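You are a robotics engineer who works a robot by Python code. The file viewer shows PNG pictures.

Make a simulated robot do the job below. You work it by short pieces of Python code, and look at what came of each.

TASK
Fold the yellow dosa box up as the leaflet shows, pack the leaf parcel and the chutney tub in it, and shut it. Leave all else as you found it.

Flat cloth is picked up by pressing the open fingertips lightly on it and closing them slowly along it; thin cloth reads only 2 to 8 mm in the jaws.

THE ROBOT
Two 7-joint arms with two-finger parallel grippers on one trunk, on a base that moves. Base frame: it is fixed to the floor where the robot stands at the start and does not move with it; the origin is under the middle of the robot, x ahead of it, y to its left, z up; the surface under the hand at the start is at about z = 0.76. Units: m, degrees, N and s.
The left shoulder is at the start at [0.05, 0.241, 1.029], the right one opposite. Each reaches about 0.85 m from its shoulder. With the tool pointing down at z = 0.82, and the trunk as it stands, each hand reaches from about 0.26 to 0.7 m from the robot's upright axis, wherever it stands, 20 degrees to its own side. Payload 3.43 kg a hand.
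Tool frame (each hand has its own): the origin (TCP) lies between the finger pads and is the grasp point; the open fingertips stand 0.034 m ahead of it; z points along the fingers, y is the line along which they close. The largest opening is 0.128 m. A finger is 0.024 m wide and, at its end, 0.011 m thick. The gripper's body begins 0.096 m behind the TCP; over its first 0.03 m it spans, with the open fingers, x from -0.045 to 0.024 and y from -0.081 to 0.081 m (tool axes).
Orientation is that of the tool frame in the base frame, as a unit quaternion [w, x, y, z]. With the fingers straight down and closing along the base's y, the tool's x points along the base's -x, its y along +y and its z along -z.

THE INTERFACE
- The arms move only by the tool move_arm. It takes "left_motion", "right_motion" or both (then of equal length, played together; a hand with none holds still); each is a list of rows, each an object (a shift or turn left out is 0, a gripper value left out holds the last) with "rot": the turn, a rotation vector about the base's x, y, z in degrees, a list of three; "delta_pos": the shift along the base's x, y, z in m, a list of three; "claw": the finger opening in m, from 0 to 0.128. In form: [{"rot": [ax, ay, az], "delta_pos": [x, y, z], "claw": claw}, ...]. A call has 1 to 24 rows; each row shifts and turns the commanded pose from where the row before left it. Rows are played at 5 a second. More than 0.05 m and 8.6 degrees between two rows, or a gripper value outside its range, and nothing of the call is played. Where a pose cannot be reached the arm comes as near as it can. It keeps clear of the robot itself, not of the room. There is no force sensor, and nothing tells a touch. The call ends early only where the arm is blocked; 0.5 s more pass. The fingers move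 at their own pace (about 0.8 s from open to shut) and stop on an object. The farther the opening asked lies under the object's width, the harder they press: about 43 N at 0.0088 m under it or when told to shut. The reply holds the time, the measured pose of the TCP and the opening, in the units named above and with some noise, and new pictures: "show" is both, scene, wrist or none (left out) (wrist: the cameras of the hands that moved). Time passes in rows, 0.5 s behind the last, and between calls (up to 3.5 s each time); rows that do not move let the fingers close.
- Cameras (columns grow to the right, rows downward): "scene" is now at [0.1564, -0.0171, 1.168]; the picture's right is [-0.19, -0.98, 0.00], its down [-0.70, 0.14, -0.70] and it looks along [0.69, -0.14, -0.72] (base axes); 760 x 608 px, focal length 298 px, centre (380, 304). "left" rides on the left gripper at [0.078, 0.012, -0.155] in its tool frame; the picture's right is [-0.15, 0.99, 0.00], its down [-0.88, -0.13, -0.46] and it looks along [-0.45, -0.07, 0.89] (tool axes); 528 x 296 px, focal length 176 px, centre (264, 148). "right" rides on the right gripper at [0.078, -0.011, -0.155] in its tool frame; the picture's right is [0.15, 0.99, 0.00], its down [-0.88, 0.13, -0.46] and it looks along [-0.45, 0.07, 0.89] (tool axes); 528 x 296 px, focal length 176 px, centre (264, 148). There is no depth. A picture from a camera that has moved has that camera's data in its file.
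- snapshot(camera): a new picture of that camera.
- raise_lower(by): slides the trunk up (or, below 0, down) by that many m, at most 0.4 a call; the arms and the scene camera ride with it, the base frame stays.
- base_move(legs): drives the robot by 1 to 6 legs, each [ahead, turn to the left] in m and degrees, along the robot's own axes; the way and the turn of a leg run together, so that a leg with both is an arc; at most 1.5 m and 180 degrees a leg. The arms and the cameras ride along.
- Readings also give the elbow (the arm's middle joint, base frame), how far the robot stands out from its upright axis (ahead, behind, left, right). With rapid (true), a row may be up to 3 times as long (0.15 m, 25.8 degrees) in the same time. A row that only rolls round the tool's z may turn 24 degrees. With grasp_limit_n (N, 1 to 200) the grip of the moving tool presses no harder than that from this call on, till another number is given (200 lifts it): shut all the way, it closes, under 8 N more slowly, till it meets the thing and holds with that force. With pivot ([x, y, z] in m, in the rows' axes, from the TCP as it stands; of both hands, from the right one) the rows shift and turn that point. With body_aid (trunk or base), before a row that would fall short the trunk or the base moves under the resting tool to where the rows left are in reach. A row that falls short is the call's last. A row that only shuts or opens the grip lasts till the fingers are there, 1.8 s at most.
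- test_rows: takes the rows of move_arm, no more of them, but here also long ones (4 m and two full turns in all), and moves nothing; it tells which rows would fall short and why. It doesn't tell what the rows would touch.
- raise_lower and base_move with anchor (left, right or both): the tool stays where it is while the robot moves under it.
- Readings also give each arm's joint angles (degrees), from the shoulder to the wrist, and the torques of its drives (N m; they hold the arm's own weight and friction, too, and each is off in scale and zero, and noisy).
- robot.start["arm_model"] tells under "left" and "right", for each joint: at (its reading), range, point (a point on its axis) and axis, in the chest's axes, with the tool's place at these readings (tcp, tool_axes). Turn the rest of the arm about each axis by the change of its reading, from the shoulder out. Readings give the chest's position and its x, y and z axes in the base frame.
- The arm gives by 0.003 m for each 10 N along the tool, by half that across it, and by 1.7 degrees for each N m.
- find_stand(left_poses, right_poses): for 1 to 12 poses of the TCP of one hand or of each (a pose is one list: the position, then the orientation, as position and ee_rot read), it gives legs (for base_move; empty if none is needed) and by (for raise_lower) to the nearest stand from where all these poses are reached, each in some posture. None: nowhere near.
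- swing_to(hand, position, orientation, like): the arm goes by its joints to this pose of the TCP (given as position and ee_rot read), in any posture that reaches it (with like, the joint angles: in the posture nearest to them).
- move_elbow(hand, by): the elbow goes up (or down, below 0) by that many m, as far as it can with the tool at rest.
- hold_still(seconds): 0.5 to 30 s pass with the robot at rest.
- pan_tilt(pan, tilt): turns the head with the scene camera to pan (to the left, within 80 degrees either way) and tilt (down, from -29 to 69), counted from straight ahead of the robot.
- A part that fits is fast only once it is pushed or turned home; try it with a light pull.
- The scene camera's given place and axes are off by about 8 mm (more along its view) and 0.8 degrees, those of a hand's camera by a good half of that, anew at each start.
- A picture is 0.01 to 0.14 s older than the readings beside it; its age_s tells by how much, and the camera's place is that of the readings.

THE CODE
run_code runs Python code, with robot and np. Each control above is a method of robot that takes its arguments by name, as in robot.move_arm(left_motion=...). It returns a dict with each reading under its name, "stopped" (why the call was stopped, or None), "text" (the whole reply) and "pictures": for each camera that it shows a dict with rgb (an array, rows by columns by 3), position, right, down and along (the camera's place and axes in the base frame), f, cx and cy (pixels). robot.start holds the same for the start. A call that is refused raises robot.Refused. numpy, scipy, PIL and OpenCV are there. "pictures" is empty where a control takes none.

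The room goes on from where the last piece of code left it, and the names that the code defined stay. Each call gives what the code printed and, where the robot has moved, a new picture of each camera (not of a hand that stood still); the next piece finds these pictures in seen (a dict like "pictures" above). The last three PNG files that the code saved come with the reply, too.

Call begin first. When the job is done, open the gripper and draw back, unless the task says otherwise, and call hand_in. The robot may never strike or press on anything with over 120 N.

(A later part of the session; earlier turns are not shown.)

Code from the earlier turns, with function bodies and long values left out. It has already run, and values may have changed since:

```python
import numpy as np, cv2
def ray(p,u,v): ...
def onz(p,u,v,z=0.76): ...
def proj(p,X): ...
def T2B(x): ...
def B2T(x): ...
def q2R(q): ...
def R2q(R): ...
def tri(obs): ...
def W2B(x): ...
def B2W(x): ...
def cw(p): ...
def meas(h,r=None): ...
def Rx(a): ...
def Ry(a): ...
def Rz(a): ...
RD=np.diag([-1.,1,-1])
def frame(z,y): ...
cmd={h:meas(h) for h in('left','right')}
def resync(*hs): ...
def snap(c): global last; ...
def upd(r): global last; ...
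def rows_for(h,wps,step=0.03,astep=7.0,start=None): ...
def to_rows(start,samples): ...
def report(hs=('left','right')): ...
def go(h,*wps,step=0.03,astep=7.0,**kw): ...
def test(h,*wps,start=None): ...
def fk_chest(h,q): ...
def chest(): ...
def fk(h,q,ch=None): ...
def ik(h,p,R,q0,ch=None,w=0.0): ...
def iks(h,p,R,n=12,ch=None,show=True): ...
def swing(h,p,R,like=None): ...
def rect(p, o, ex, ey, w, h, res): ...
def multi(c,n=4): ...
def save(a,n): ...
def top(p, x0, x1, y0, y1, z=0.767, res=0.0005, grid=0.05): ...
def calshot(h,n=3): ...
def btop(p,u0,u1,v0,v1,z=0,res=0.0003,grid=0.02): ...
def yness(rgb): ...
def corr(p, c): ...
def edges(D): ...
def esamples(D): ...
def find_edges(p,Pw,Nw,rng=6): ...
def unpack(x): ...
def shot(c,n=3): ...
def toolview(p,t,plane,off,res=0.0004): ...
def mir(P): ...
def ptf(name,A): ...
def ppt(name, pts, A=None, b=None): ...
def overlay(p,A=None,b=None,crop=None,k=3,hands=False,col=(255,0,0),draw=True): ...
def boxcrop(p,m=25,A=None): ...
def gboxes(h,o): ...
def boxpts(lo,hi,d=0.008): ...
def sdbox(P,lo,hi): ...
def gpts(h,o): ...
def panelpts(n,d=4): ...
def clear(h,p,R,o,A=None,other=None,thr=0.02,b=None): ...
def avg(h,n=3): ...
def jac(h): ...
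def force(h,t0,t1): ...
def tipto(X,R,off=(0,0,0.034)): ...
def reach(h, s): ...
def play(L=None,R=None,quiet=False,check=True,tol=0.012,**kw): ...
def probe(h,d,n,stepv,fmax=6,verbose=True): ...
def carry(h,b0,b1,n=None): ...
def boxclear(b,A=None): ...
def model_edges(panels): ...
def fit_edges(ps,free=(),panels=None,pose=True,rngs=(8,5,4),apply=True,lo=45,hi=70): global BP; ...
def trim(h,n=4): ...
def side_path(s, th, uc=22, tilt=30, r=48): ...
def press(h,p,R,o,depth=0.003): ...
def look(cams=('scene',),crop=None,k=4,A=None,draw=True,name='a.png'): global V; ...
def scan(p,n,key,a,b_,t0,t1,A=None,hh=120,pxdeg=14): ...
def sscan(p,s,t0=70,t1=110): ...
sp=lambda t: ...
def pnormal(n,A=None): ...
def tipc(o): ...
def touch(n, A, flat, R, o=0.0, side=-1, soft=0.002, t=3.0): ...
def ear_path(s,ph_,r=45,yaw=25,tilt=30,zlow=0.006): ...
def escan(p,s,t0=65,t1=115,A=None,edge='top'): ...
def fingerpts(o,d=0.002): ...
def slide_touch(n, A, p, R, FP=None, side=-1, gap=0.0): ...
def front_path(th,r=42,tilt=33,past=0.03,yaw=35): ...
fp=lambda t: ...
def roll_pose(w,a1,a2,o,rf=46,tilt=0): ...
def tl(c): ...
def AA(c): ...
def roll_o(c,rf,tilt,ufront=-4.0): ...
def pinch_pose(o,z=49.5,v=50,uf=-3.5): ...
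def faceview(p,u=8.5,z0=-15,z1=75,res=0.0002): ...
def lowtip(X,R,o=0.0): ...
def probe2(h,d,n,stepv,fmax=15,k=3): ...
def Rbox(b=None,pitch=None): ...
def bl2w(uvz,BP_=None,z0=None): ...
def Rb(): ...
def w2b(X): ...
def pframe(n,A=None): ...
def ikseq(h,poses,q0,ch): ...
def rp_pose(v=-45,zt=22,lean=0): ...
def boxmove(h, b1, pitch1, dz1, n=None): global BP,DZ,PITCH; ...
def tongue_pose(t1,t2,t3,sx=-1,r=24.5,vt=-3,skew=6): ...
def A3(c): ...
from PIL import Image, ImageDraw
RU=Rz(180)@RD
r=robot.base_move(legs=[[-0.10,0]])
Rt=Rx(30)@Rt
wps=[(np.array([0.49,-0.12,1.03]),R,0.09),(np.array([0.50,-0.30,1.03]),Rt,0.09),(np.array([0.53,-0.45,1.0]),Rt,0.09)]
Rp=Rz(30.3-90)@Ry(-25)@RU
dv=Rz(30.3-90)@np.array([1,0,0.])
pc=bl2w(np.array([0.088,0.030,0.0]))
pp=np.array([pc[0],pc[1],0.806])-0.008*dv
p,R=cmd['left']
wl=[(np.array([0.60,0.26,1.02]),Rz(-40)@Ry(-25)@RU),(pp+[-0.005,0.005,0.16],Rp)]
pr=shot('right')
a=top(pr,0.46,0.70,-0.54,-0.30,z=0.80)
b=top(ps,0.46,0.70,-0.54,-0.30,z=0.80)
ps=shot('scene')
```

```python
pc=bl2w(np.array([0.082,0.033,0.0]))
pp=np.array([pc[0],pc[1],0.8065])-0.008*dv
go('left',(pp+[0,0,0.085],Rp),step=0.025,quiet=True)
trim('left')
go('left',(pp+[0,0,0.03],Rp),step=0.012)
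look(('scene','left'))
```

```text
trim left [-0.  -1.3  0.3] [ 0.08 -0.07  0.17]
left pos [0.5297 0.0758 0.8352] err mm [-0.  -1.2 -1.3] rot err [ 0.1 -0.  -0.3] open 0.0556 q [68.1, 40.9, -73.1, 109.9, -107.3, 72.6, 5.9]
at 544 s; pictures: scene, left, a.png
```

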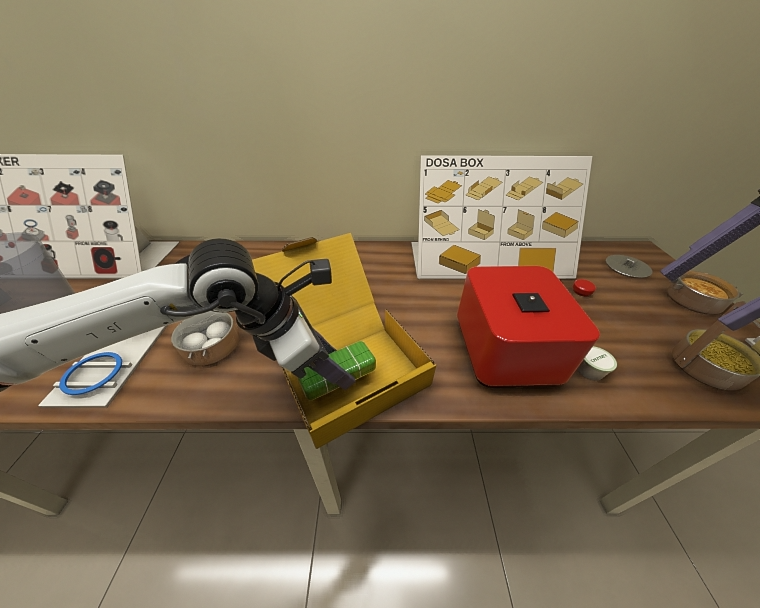

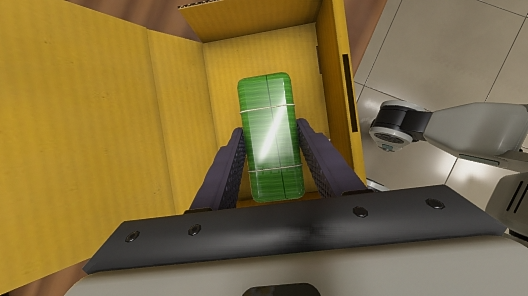

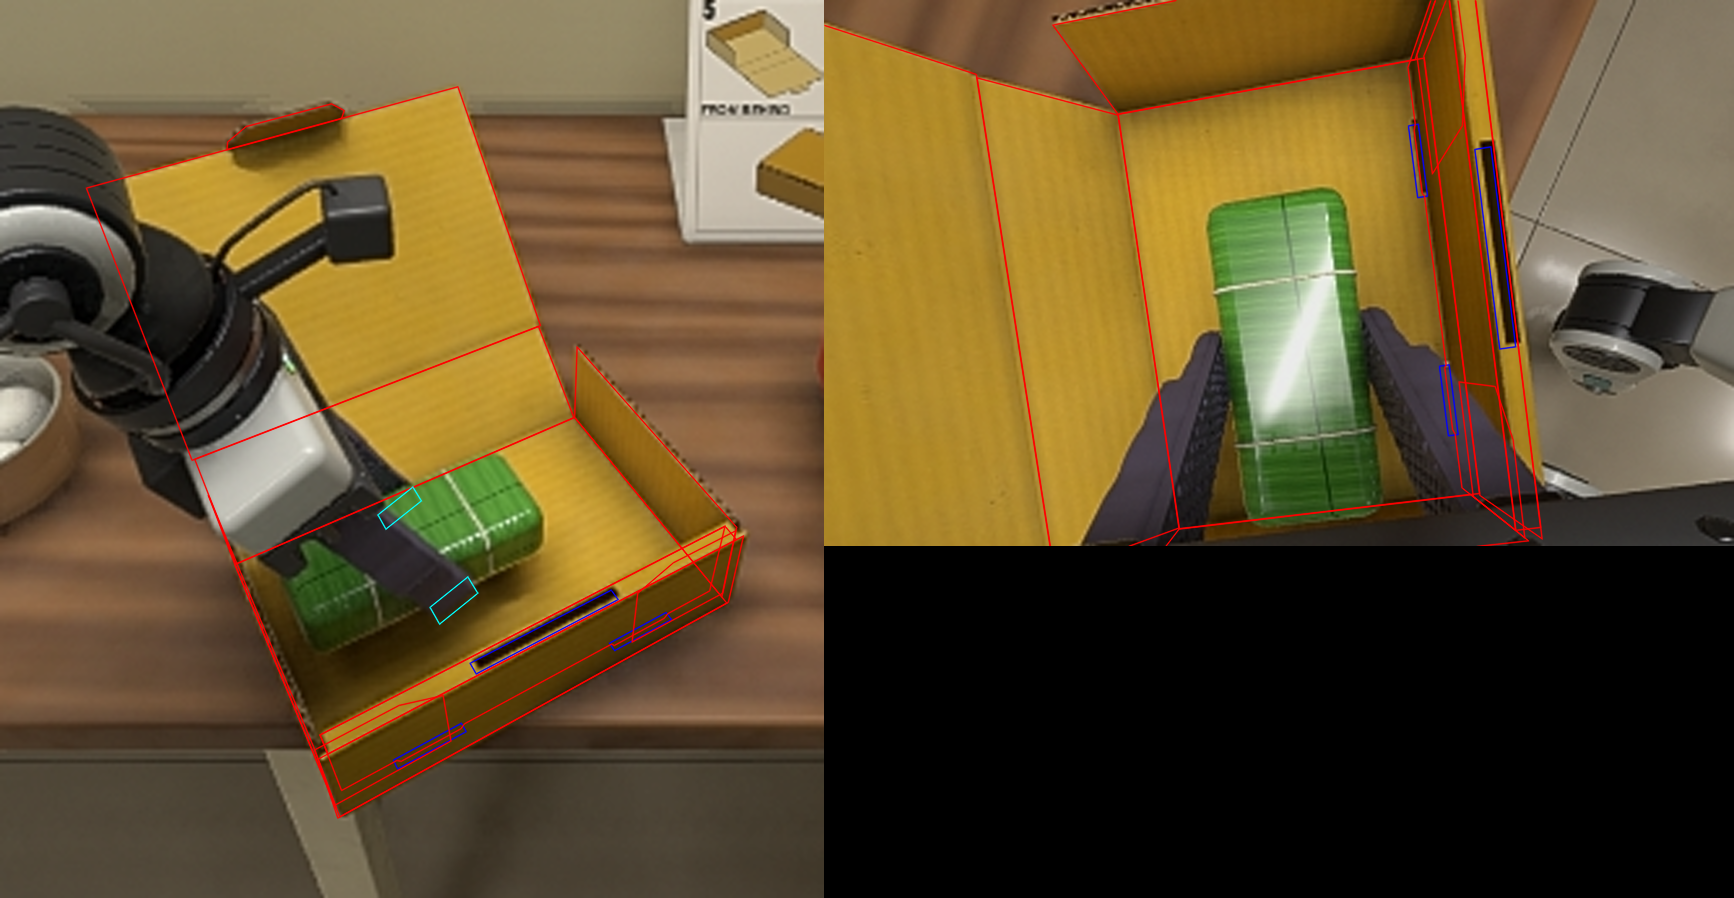

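```python
go('left',(pp+[0,0,0.008],Rp),(pp+[0,0,0.0005],Rp),step=0.008)
go('left',(pp+[0,0,0.0005],Rp,0.078))
go('left',(pp+[0,0,0.06]-0.015*dv,Rp,0.078),(pp+[0,0,0.15]-0.06*dv,Rp,0.078),step=0.02)
look(('scene','left'))
```

```text
left pos [0.5291 0.0775 0.806 ] err mm [-0.7  0.5 -1. ] rot err [ 0.1 -0.  -0.3] open 0.0556 q [65.2, 40.8, -74.7, 108.8, -110.3, 69.7, 5.2]
left pos [0.5292 0.0773 0.8062] err mm [-0.6  0.3 -0.8] rot err [ 0.1  0.1 -0.5] open 0.0777 q [65.2, 40.7, -74.7, 108.8, -110.3, 69.7, 5.2]
left pos [0.5011 0.1297 0.9562] err mm [ 1.7  0.9 -0.3] rot err [ 0.1  0.1 -0.4] open 0.0777 q [78.2, 50.1, -62.5, 117.8, -90.8, 84.9, 5.9]
at 548 s; pictures: scene, left, a.png
```

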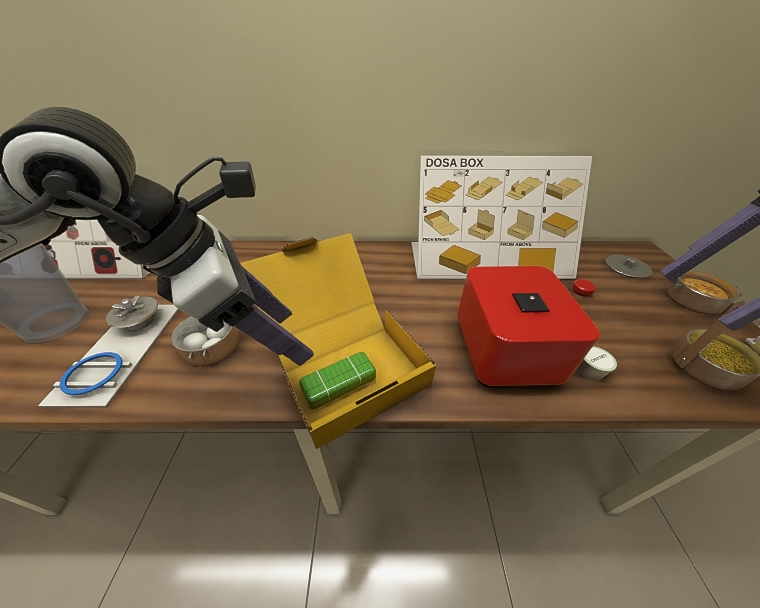

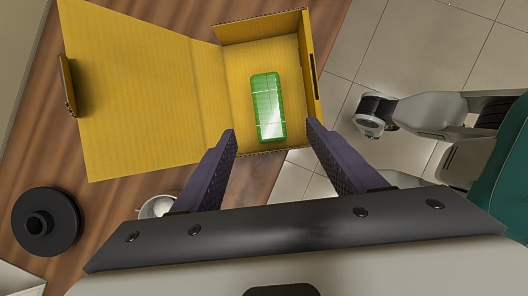

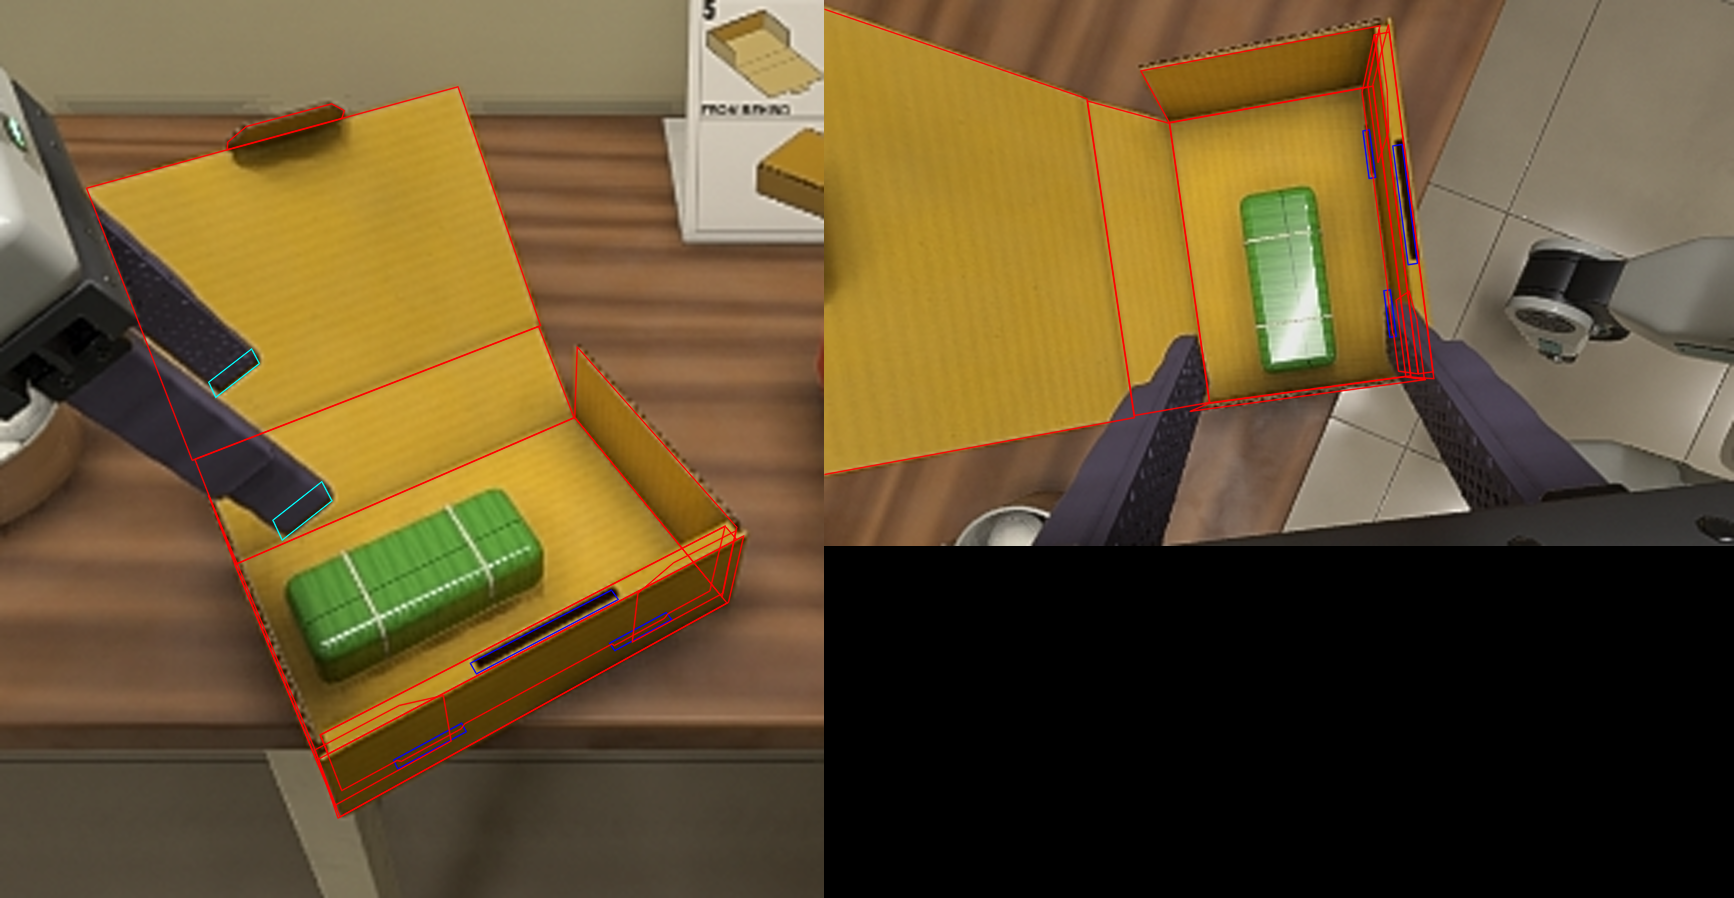

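```python
go('left',(np.array([0.50,0.22,1.0]),Rp,0.078),quiet=True)
Rt=Rx(26)@Rz(-90)@RD
pt=np.array([0.562,-0.414,0.806])
print(clear('right',pt,Rt,0.09,thr=0.04))
print(clear('right',pt+[0,-0.02,0.06],Rt,0.09,thr=0.04))
test('right',(pt+[0,-0.025,0.07],Rt),(pt,Rt))
go('right',(pt+[0,-0.025,0.07],Rt,0.09),step=0.025)
trim('right')
pr=shot('right'); ps=shot('scene')
a=top(pr,0.46,0.70,-0.54,-0.30,z=0.801); b=top(ps,0.46,0.70,-0.54,-0.30,z=0.801)
Image.fromarray(np.hstack([np.array(a),np.array(b)])).save('t.png')
```

```text
[(10.2, 'f+tip', 'table'), (28.3, 'f+tip', 'red')]
[]
every row is in reach
right pos [ 0.5611 -0.4385  0.8753] err mm [-0.9  0.5 -0.7] rot err [-0.  0. -0.] open 0.0904 q [91.0, 63.3, -95.7, 61.7, -61.4, 87.2, -93.5]
trim right [-0.7  0.4 -0.3] [-0.19 -0.04 -0.06]
at 554 s; pictures: scene, right, left, t.png
```

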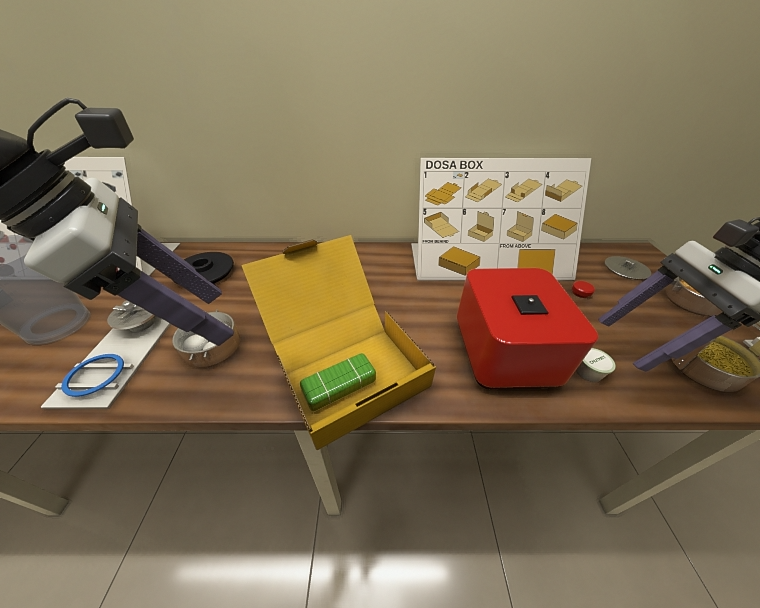

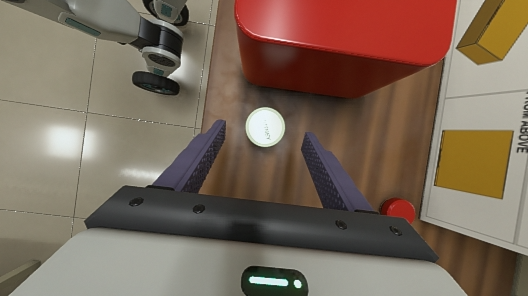

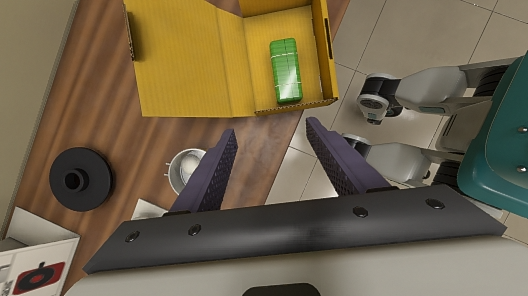

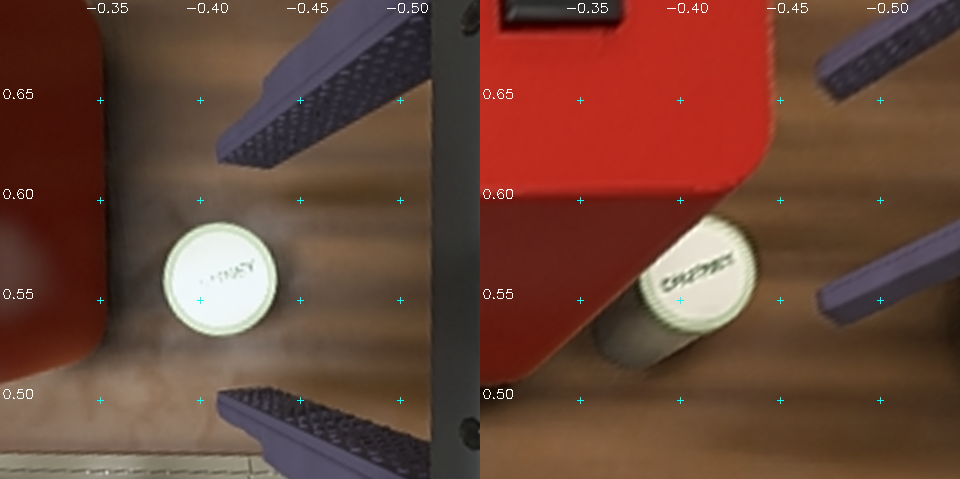

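```python
pt=np.array([0.5607,-0.4155,0.804])
go('right',(pt+[0,-0.008,0.03],Rt,0.09),(pt,Rt,0.09),step=0.014)
pr=shot('right',1)
save(top(pr,0.46,0.70,-0.54,-0.30,z=0.801),'t.png')
```

```text
right pos [ 0.5611 -0.4164  0.8034] err mm [ 0.4 -0.9 -0.6] rot err [ 0.3  0.2 -0.1] open 0.0904 q [80.2, 61.5, -94.3, 62.8, -61.2, 77.4, -95.1]
at 555 s; pictures: scene, right, t.png
```

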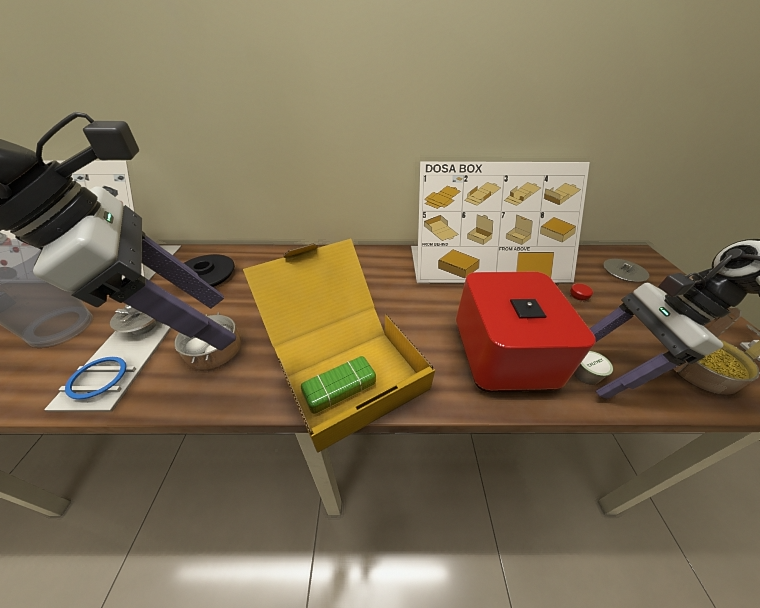

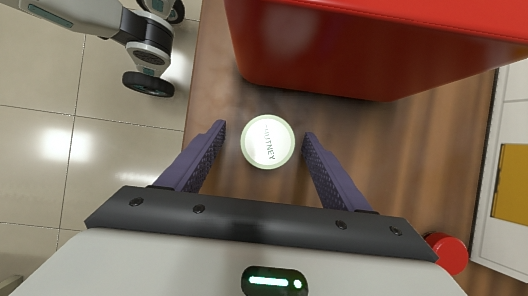

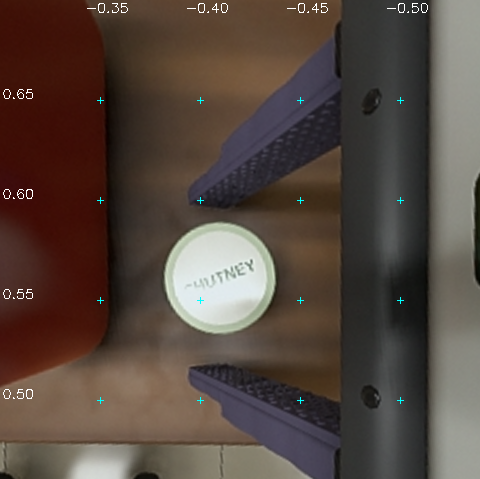

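```python
go('right',(pt,Rt,0.0),grasp_limit_n=15)
r=robot.hold_still(seconds=0.5); upd(r)
go('right',(pt+[0,-0.005,0.03],Rt),step=0.01)
```

```text
right pos [ 0.5613 -0.4163  0.8034] err mm [ 0.6 -0.8 -0.6] rot err [ 0.2  0.1 -0.1] open 0.056 q [80.1, 61.6, -94.3, 62.8, -61.2, 77.3, -95.2]
right pos [ 0.5595 -0.4228  0.8349] err mm [-1.2 -2.3  0.9] rot err [ 0.2  0.1 -0.1] open 0.056 q [85.2, 63.1, -94.3, 63.9, -61.5, 81.9, -93.3]
at 560 s; pictures: scene, right
```

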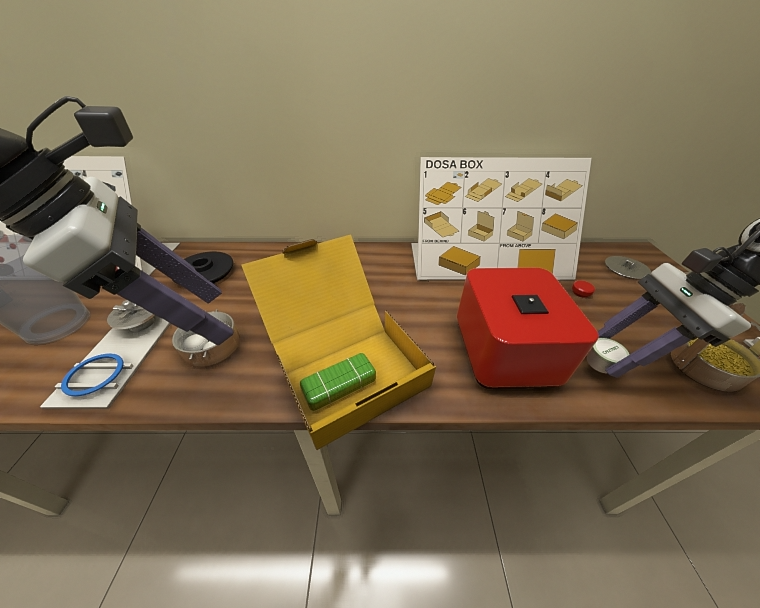

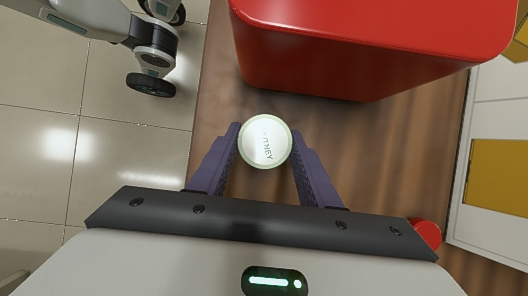

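```python
off=np.array([0.5607,-0.410,0])-np.array([pt[0],pt[1],0])
Rt2=Rz(30)@Rt
tc=bl2w(np.array([0.098,-0.068,0.0]))
pt2=np.array([tc[0],tc[1],0.807])-Rz(30)@off
print(pt2, clear('right',pt2,Rt2,0.078,thr=0.03))
wps=[(np.array([0.55,-0.43,1.03]),Rt),(np.array([0.53,-0.25,1.04]),Rz(10)@Rt),(np.array([0.57,-0.05,1.02]),Rt2),(pt2+[0,0,0.12],Rt2)]
t=test('right',*wps,(pt2,Rt2))
if 'every row' in t['text']:
    go('right',*wps,step=0.025,astep=5)
    trim('right')
    look(('scene','right','left'))
```

```text
[ 0.6009 -0.0141  0.807 ] [(9.8, 'f-tip', 'floor'), (11.2, 'f+tip', 'table'), (13.9, 'f+tip', 'back'), (15.0, 'f+up', 'sR')]
every row is in reach
right pos [ 0.5988 -0.0163  0.9273] err mm [-2.2 -2.2  0.3] rot err [ 0.3  0.2 -0.2] open 0.056 q [93.1, 12.4, -89.6, 53.8, -62.4, 87.3, -78.5]
trim right [-0.9 -3.5  1.2] [ 0.41  0.   -0.31]
at 569 s; pictures: scene, right, a.png
```

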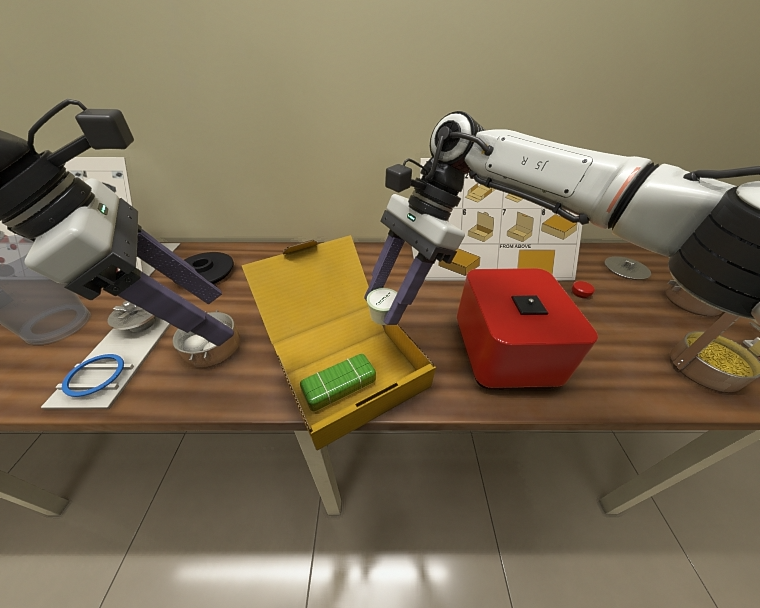

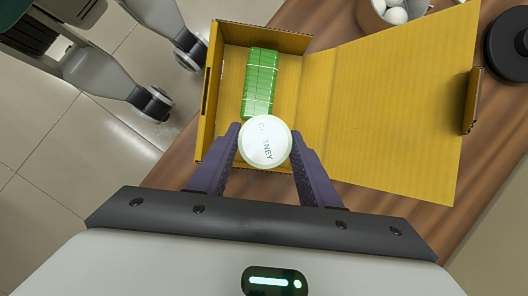

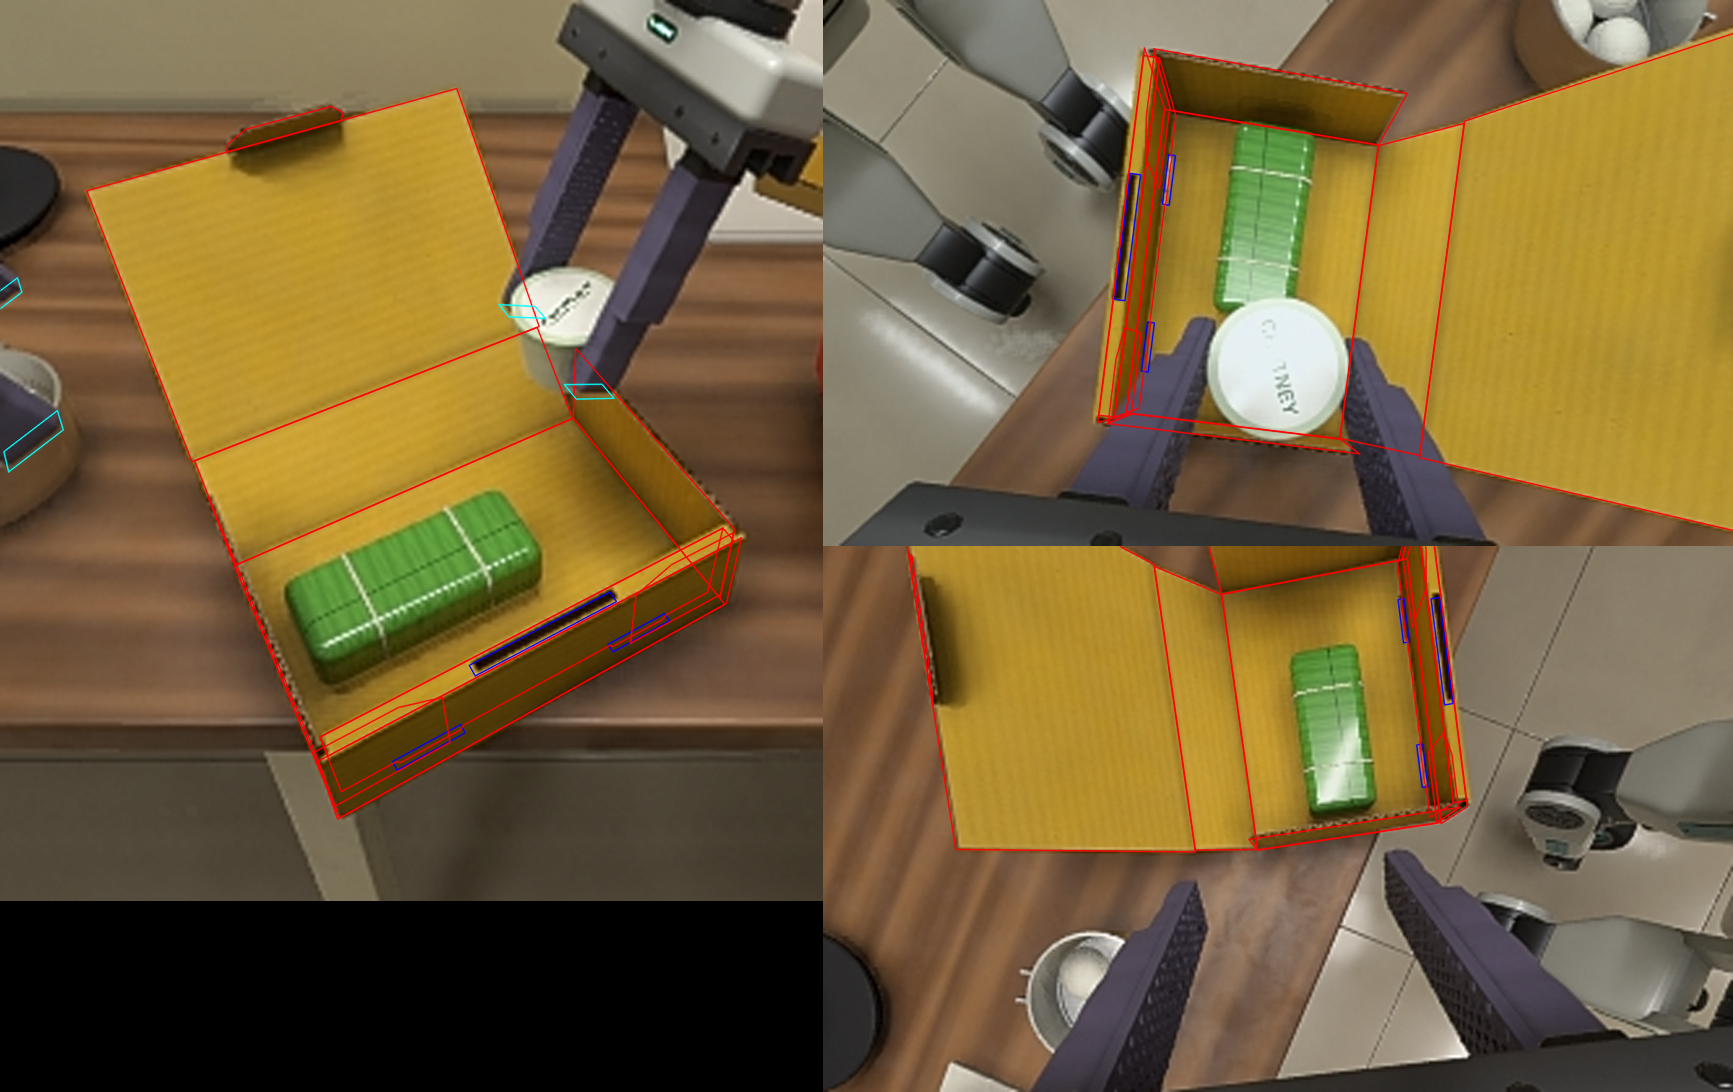

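```python
go('right',(pt2+[0,0,0.075],Rt2),step=0.02,quiet=True)
trim('right')
go('right',(pt2+[0,0,0.042],Rt2),step=0.012)
pr=shot('right')
save(top(pr,0.48,0.70,-0.10,0.14,z=0.799),'t.png')
print(bl2w(np.array([0.082,-0.033,0.0])), tc)
```

```text
trim right [1.5 2.3 0.1] [-0.13  0.02  0.02]
right pos [ 0.5996 -0.0144  0.8477] err mm [-1.3 -0.3 -1.3] rot err [-0.1  0.   0. ] open 0.056 q [85.8, 11.2, -91.8, 52.4, -65.9, 81.2, -82.0]
[0.5668 0.013  0.7615] [ 0.5982 -0.0093  0.7615]
at 573 s; pictures: scene, right, t.png
```

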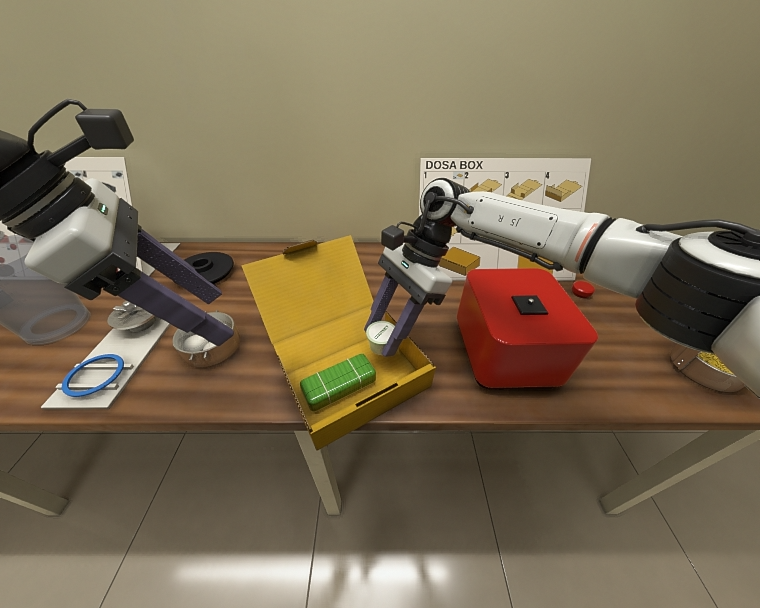

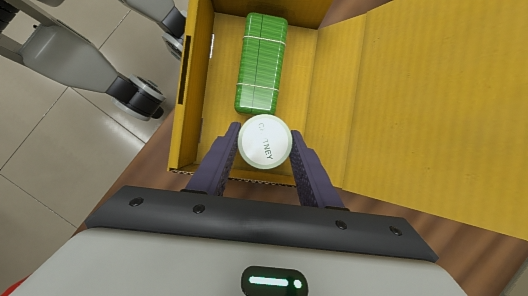

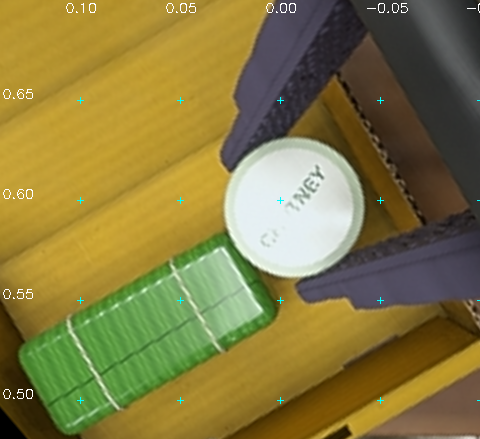

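```python
go('right',(pt2+[0,0,0.01],Rt2),(pt2+[0,0,0.0005],Rt2),step=0.008)
go('right',(pt2+[0,0,0.0005],Rt2,0.076))
go('right',(pt2+[0,0,0.02]-Rt2[:,2]*0.03,Rt2,0.076),(pt2+[0,0,0.08]-Rt2[:,2]*0.05,Rt2,0.076),step=0.02)
look(('scene','right','left'))
```

```text
right pos [ 0.6    -0.0147  0.8081] err mm [-0.9 -0.6  0.6] rot err [-0.2  0.   0.1] open 0.056 q [82.0, 10.1, -92.7, 49.7, -67.3, 78.5, -84.8]
right pos [ 0.6    -0.0146  0.808 ] err mm [-1.  -0.5  0.5] rot err [-0.2  0.   0.1] open 0.076 q [82.0, 10.1, -92.6, 49.7, -67.4, 78.5, -84.8]
right pos [ 0.6112 -0.031   0.9311] err mm [-0.7  2.1 -0.8] rot err [-0.2  0.   0.1] open 0.076 q [92.9, 11.7, -88.2, 49.5, -63.8, 90.1, -81.6]
at 577 s; pictures: scene, right, a.png
```

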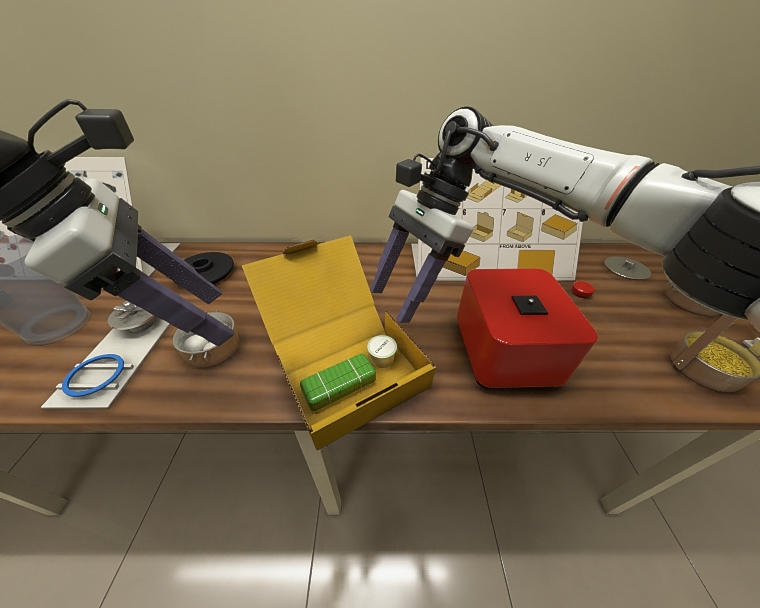

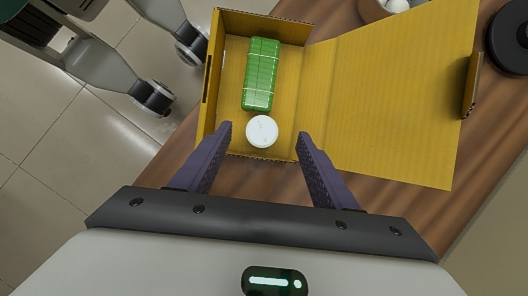

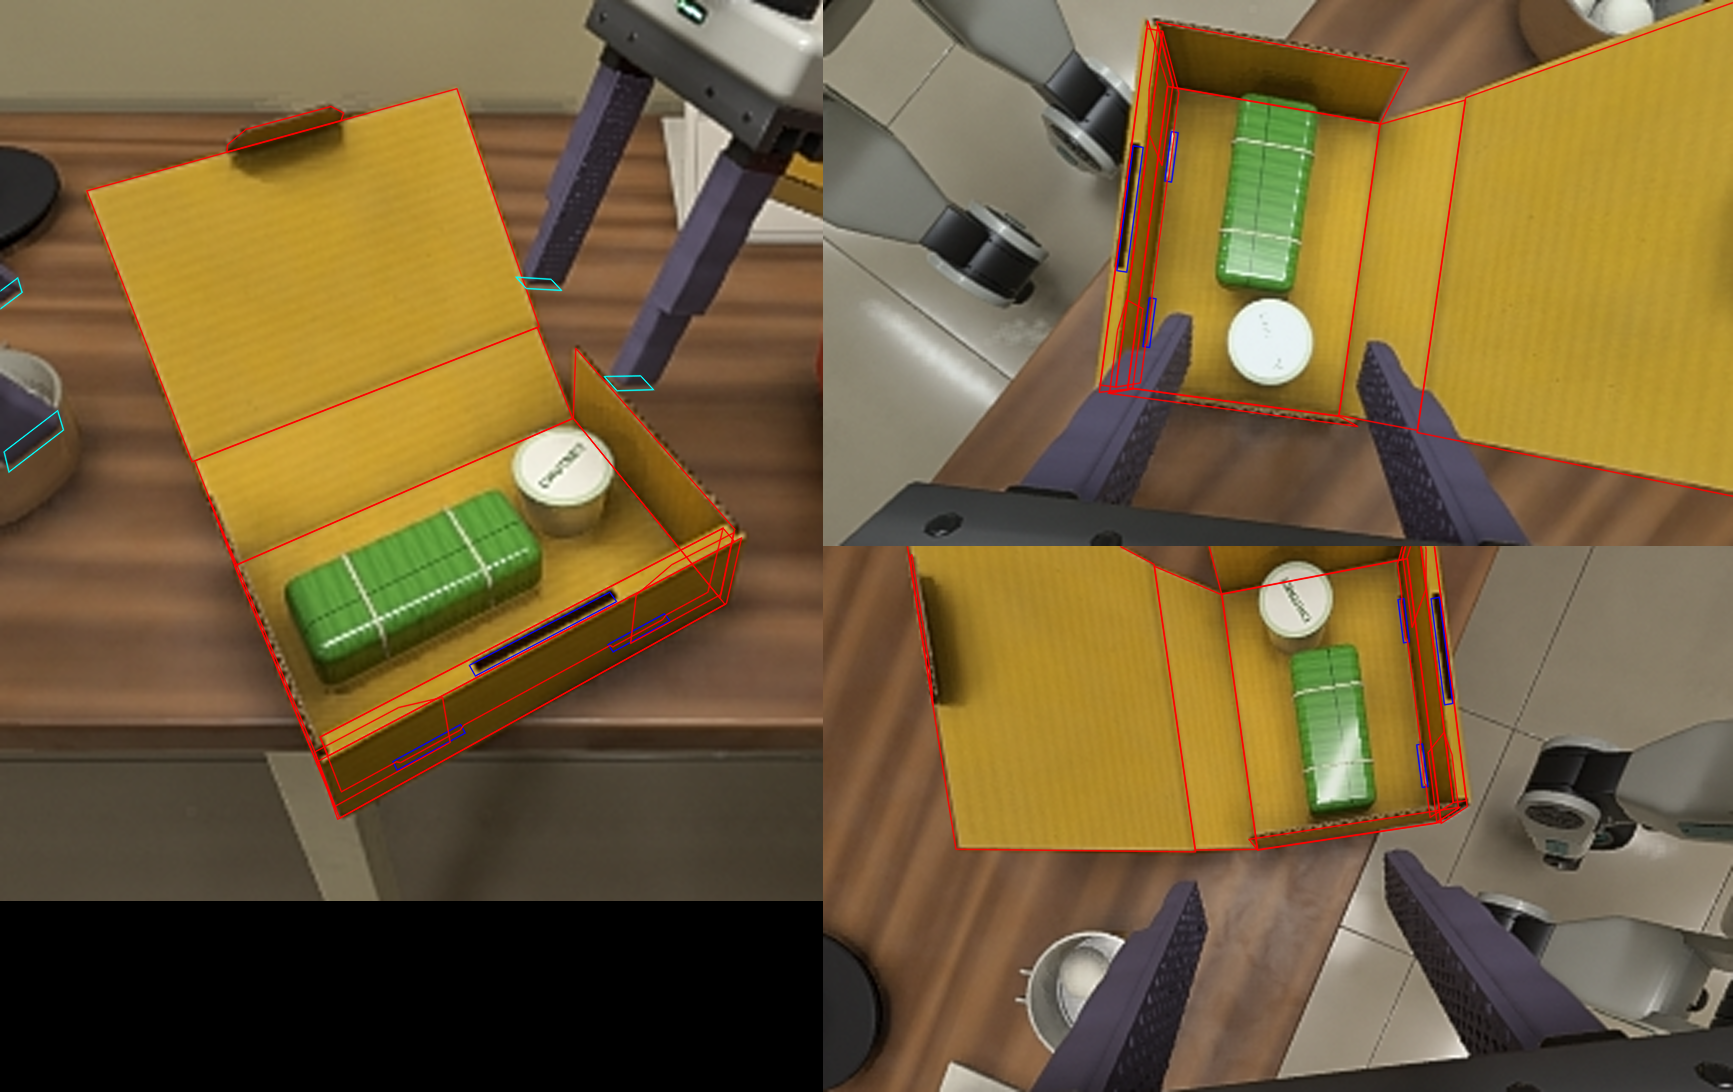

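```python
def lid_pose(t1,t2,skew=15,sx=1,ul=368,vt=91):
    A=A3((t1,t2,80))
    F=pframe('lid',A); d,v,n=F[:,0],F[:,1],F[:,2]
    s=np.radians(skew)
    z=-v*np.cos(s)-d*np.sin(s)
    x=sx*(d*np.cos(s)-v*np.sin(s))
    y=np.cross(z,x)
    R=np.column_stack([x,y,z])
    tip=ppt('lid',(ul,vt),A)
    return tip-0.034*z,R
print(A3((46,3,80)))
seq=[(46,3),(56,14),(50,35),(30,70),(15,100),(15,120),(46,78),(70,80),(83,86),(87,87)]
c0,Rc=chest()
for skew in (5,20):
    print('skew',skew)
    for t in (seq[0],seq[5],seq[-1]):
        p,R=lid_pose(*t,skew=skew,ul=368-0.3*skew)
        print(t,p.round(3),clear('left',p,R,0.012,A3((*t,80)),thr=0.03))
        iks('left',p,R,n=10)
```

```text
{'back': 46, 'lid': 3, 'tongue': 80}
skew 5
(46, 3) [0.676 0.258 0.919] [(6.0, 'f-tip', 'lid'), (28.4, 'body', 'eggs')]
[ 73.  56. -97.  62.  12.  58. -74.] margin 50 elbow [0.29 0.48 1.05]
[ 36.  37. -13.  62. -59.  71. -41.] margin 44 elbow [0.27 0.42 0.92]
[  42.   10.   34.   62. -108.   99.  -38.] margin 16 elbow [0.32 0.3  0.89]
(15, 120) [0.516 0.166 0.883] [(6.0, 'f+tip', 'lid')]
[  -8.   27.    6.  113.  -78.   54. -113.] margin 31 elbow [0.09 0.38 0.83]
[  -4.   56.  -17.  113.  -40.   28. -136.] margin 31 elbow [0.12 0.49 0.93]
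[ -8.  26.   7. 113. 102. -55.  68.] margin 31 elbow [0.09 0.38 0.83]
[  64.   75. -103.  113. -135.  -29.  -27.] margin 29 elbow [0.2  0.53 1.06]
[  -1.    2.   23.  113.  -95.   80. -111.] margin 25 elbow [0.12 0.26 0.8 ]
[  67.   74. -106.  113.   47.   30.  151.] margin 21 elbow [0.2  0.53 1.06]
(87, 87) [0.429 0.116 0.84 ] [(-1.2, 'f+tip', 'sL'), (1.5, 'f+tip', 'flap'), (1.5, 'f+tip', 'spine'), (3.9, 'f+tip', 'eL'), (5.4, 'f+tip', 'front'), (6.0, 'f-tip', 'lid')]
[  30.   72.  -85.  122. -122.  -31.  -98.] margin 22 elbow [0.17 0.53 1.01]
[-27.  16.   5. 122. 102. -51.  13.] margin 22 elbow [-0.01  0.33  0.83]
[  0.  67. -50. 122.  37.  23.  99.] margin 22 elbow [0.12 0.52 0.97]
[ 24.  72. -78. 122.  55.  30.  84.] margin 22 elbow [0.16 0.53 1.  ]
[ -26.    9.    9.  122.  -83.   58. -165.] margin 7 elbow [-0.01  0.29  0.82]
skew 20
(46, 3) [0.679 0.258 0.922] [(6.0, 'f-tip', 'lid')]
[ 78.  49. -94.  49.  -8.  70. -58.] margin 45 elbow [0.32 0.46 1.06]
[ 55.  41. -36.  49. -54.  80. -42.] margin 35 elbow [0.32 0.43 0.98]
[ 49.  27.   1.  49. -87.  94. -37.] margin 21 elbow [0.33 0.38 0.94]
(15, 120) [0.515 0.163 0.886] [(6.0, 'f+tip', 'lid')]
[  -5.    1.   18.  127. -115.   75.  -97.] margin 17 elbow [0.1  0.25 0.8 ]
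[  -8.   56.  -12.  127. -104.   21.  -72.] margin 17 elbow [0.1  0.49 0.93]
[ -11.   28.    5.  127. -107.   48.  -86.] margin 17 elbow [0.08 0.39 0.84]
[ 39.  78. -72. 127. -63.  -8. -99.] margin 17 elbow [0.17 0.54 1.05]
[ 48.  78. -81. 127. 112.  10.  86.] margin 17 elbow [0.17 0.54 1.06]
[-10.  27.   6. 127.  73. -50.  94.] margin 17 elbow [0.08 0.38 0.83]
[-60. 123.  13. 127. 105.  41. 110.] margin 6 elbow [0.27 0.49 1.18]
(87, 87) [0.426 0.112 0.841] [(-1.0, 'f+tip', 'sL'), (1.5, 'f+tip', 'flap'), (1.5, 'f+tip', 'spine'), (3.5, 'f+tip', 'front'), (3.9, 'f+tip', 'eL'), (6.0, 'f-tip', 'lid')]
[ -15.   59.  -40.  130.  -97.  -20. -137.] margin 14 elbow [0.08 0.5  0.94]
[  14.   68.  -74.  130.  -89.  -36. -138.] margin 14 elbow [0.15 0.52 0.98]
[-36.  20.  -4. 130.  94. -24.  15.] margin 14 elbow [-0.04  0.34  0.86]
[-29.  45. -21. 130.  37.   5.  82.] margin 14 elbow [0.02 0.45 0.9 ]
[ 17.  68. -78. 130.  92.  37.  42.] margin 14 elbow [0.15 0.52 0.98]
[ -36.   12.   -0.  130.  -90.   32. -165.] margin 7 elbow [-0.05  0.3   0.85]
at 577 s; pictures: none, as the robot has not moved
```

```python
def dense(seq,n=3):
    out=[np.array(seq[0],float)]
    for a,b in zip(seq[:-1],seq[1:]):
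        a=np.array(a,float);b=np.array(b,float)
        out+= [a+(b-a)*k/n for k in range(1,n+1)]
    return out
for skew in (15,22):
  for dz in (0,0.04):
    print('skew',skew,'dz',dz)
    ch=(c0+[0,0,dz],Rc)
    for t in (seq[0],seq[5],seq[-1]):
        p,R=lid_pose(*t,skew=skew,sx=-1,ul=366-0.3*skew)
        print(t,p.round(3),[c for c in clear('left',p,R,0.012,A3((*t,80)),thr=0.04) if c[1][0]!='f'])
        iks('left',p,R,n=10,ch=ch)
```

```text
skew 15 dz 0
(46, 3) [0.677 0.258 0.919] [(19.8, 'cam', 'eggs')]
[  79.   51. -101.   54.    3.   65.  115.] margin 46 elbow [0.31 0.47 1.07]
[ 45.  34. -12.  54. 110. -83. -38.] margin 32 elbow [0.31 0.41 0.94]
[  92.   47. -130.   54. -155.  -67.  -75.] margin 9 elbow [0.33 0.46 1.1 ]
[  93.    5.  131.   54.  -55. -109.  -86.] margin 6 elbow [0.42 0.28 1.11]
(15, 120) [0.516 0.165 0.883] []
[-11.  39.  -1. 122. -90.  37.  85.] margin 22 elbow [0.08 0.43 0.87]
[ -3.  64. -22. 122. -63.  12.  70.] margin 22 elbow [0.12 0.51 0.96]
[-10.  32.   4. 122.  86. -45. -96.] margin 22 elbow [0.08 0.4  0.85]
(87, 87) [0.429 0.114 0.84 ] []
[-33.  22.  -2. 127. -80.  30.  13.] margin 17 elbow [-0.03  0.35  0.86]
[-31.  37. -11. 127. -59.  15.  -1.] margin 17 elbow [-0.    0.42  0.88]
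[  14.   69.  -72.  128.   80.   31. -125.] margin 16 elbow [0.15 0.52 0.99]
[ -33.   13.    3.  128.   94.  -40. -165.] margin 7 elbow [-0.04  0.31  0.84]
[ 166.  119.  142.  128.   63.   17. -113.] margin 4 elbow [0.08 0.5  0.95]
skew 15 dz 0.04
(46, 3) [0.677 0.258 0.919] [(19.8, 'cam', 'eggs')]
[ 44.  32. -11.  49. 109. -83. -44.] margin 32 elbow [0.31 0.4  0.97]
[  81.   47. -116.   49.   17.   68.  106.] margin 31 elbow [0.33 0.45 1.1 ]
[  85.   45. -128.   49. -153.  -70.  -78.] margin 11 elbow [0.34 0.44 1.12]
[  84.    5.  125.   49.  -46. -110.  -85.] margin 5 elbow [0.41 0.28 1.11]
(15, 120) [0.516 0.165 0.883] []
[-12.  40.  -5. 117. -83.  33.  73.] margin 27 elbow [0.08 0.43 0.91]
[ -7.  55. -18. 117. -64.  18.  63.] margin 27 elbow [0.11 0.49 0.96]
[ -12.   27.    3.  117.   89.  -46. -106.] margin 27 elbow [0.07 0.38 0.87]
[ 37.  74. -76. 117.  58.  15. -45.] margin 27 elbow [0.18 0.53 1.07]
(87, 87) [0.429 0.114 0.84 ] []
[-32.  17.  -2. 120. -74.  35.   1.] margin 24 elbow [-0.03  0.33  0.89]
[-30.  32. -12. 120. -53.  21. -13.] margin 24 elbow [-0.01  0.4   0.91]
[  34.   66.  -98.  120.   80.   42. -123.] margin 24 elbow [0.19 0.51 1.03]
[ 166.  124.  139.  120.   48.   20. -101.] margin 4 elbow [0.08 0.49 0.97]
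skew 22 dz 0
(46, 3) [0.679 0.257 0.921] [(37.1, 'cam', 'eggs')]
[  83.   47. -105.   47.   -1.   72.  119.] margin 42 elbow [0.33 0.45 1.08]
[ 53.  35. -21.  47. 111. -87. -39.] margin 28 elbow [0.33 0.41 0.97]
[  53.   18.   20.   47.   70. -105.  -39.] margin 10 elbow [0.35 0.34 0.95]
[  94.   43. -133.   47. -158.  -73.  -70.] margin 6 elbow [0.35 0.44 1.11]
[  92.    6.  127.   47.  -58. -109.  -81.] margin 6 elbow [0.42 0.29 1.1 ]
(15, 120) [0.516 0.163 0.884] []
[ -11.   32.    2.  128. -110.   45.  100.] margin 16 elbow [0.08 0.4  0.85]
[-11.  36.   1. 128.  70. -42. -78.] margin 16 elbow [0.08 0.42 0.86]
[-60. 123.  13. 128. -70. -40. 106.] margin 6 elbow [0.27 0.49 1.18]
(87, 87) [0.428 0.112 0.841] []
[-35.  24.  -8. 131. -86.  17.  16.] margin 13 elbow [-0.04  0.36  0.87]
[-16.  58. -40. 131. -92. -21.  37.] margin 13 elbow [0.08 0.49 0.93]
[  39.   67. -103.  131.   98.   48. -141.] margin 13 elbow [0.19 0.52 1.  ]
[ -36.   20.   -6.  131.   92.  -21. -164.] margin 8 elbow [-0.05  0.34  0.86]
[ 165.  121.  138.  131.   89.   22. -143.] margin 5 elbow [0.08 0.5  0.94]
skew 22 dz 0.04
(46, 3) [0.679 0.257 0.921] [(37.1, 'cam', 'eggs')]
[ 72.  44. -89.  41. -12.  74. 119.] margin 39 elbow [0.33 0.44 1.08]
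[ 52.  33. -20.  41. 109. -88. -45.] margin 27 elbow [0.33 0.4  1.  ]
[  87.   40. -132.   41. -156.  -75.  -73.] margin 8 elbow [0.36 0.43 1.12]
[  83.    7.  120.   41.  -48. -109.  -80.] margin 6 elbow [0.41 0.29 1.1 ]
[  56.   11.   42.   41.   45. -110.  -50.] margin 5 elbow [0.37 0.31 0.99]
(15, 120) [0.516 0.163 0.884] []
[ -13.   36.   -3.  123. -106.   36.   93.] margin 21 elbow [0.07 0.42 0.9 ]
[ 49.  75. -89. 123. 109.  14. -94.] margin 21 elbow [0.19 0.53 1.08]
[-13.  28.   1. 123.  73. -43. -90.] margin 21 elbow [0.07 0.39 0.88]
[-66. 145.   2. 123. -67. -64. 115.] margin 0 elbow [0.35 0.41 1.23]
(87, 87) [0.428 0.112 0.841] []
[-36.  13.  -4. 123. -78.  28.   1.] margin 21 elbow [-0.05  0.31  0.89]
[  -8.   58.  -52.  123. -102.  -28.   47.] margin 21 elbow [0.1  0.49 0.97]
[  28.   63.  -95.  123.   91.   47. -136.] margin 21 elbow [0.18 0.51 1.01]
[ 165.  126.  137.  123.   72.   22. -130.] margin 5 elbow [0.07 0.48 0.96]
at 577 s; pictures: none, as the robot has not moved
```

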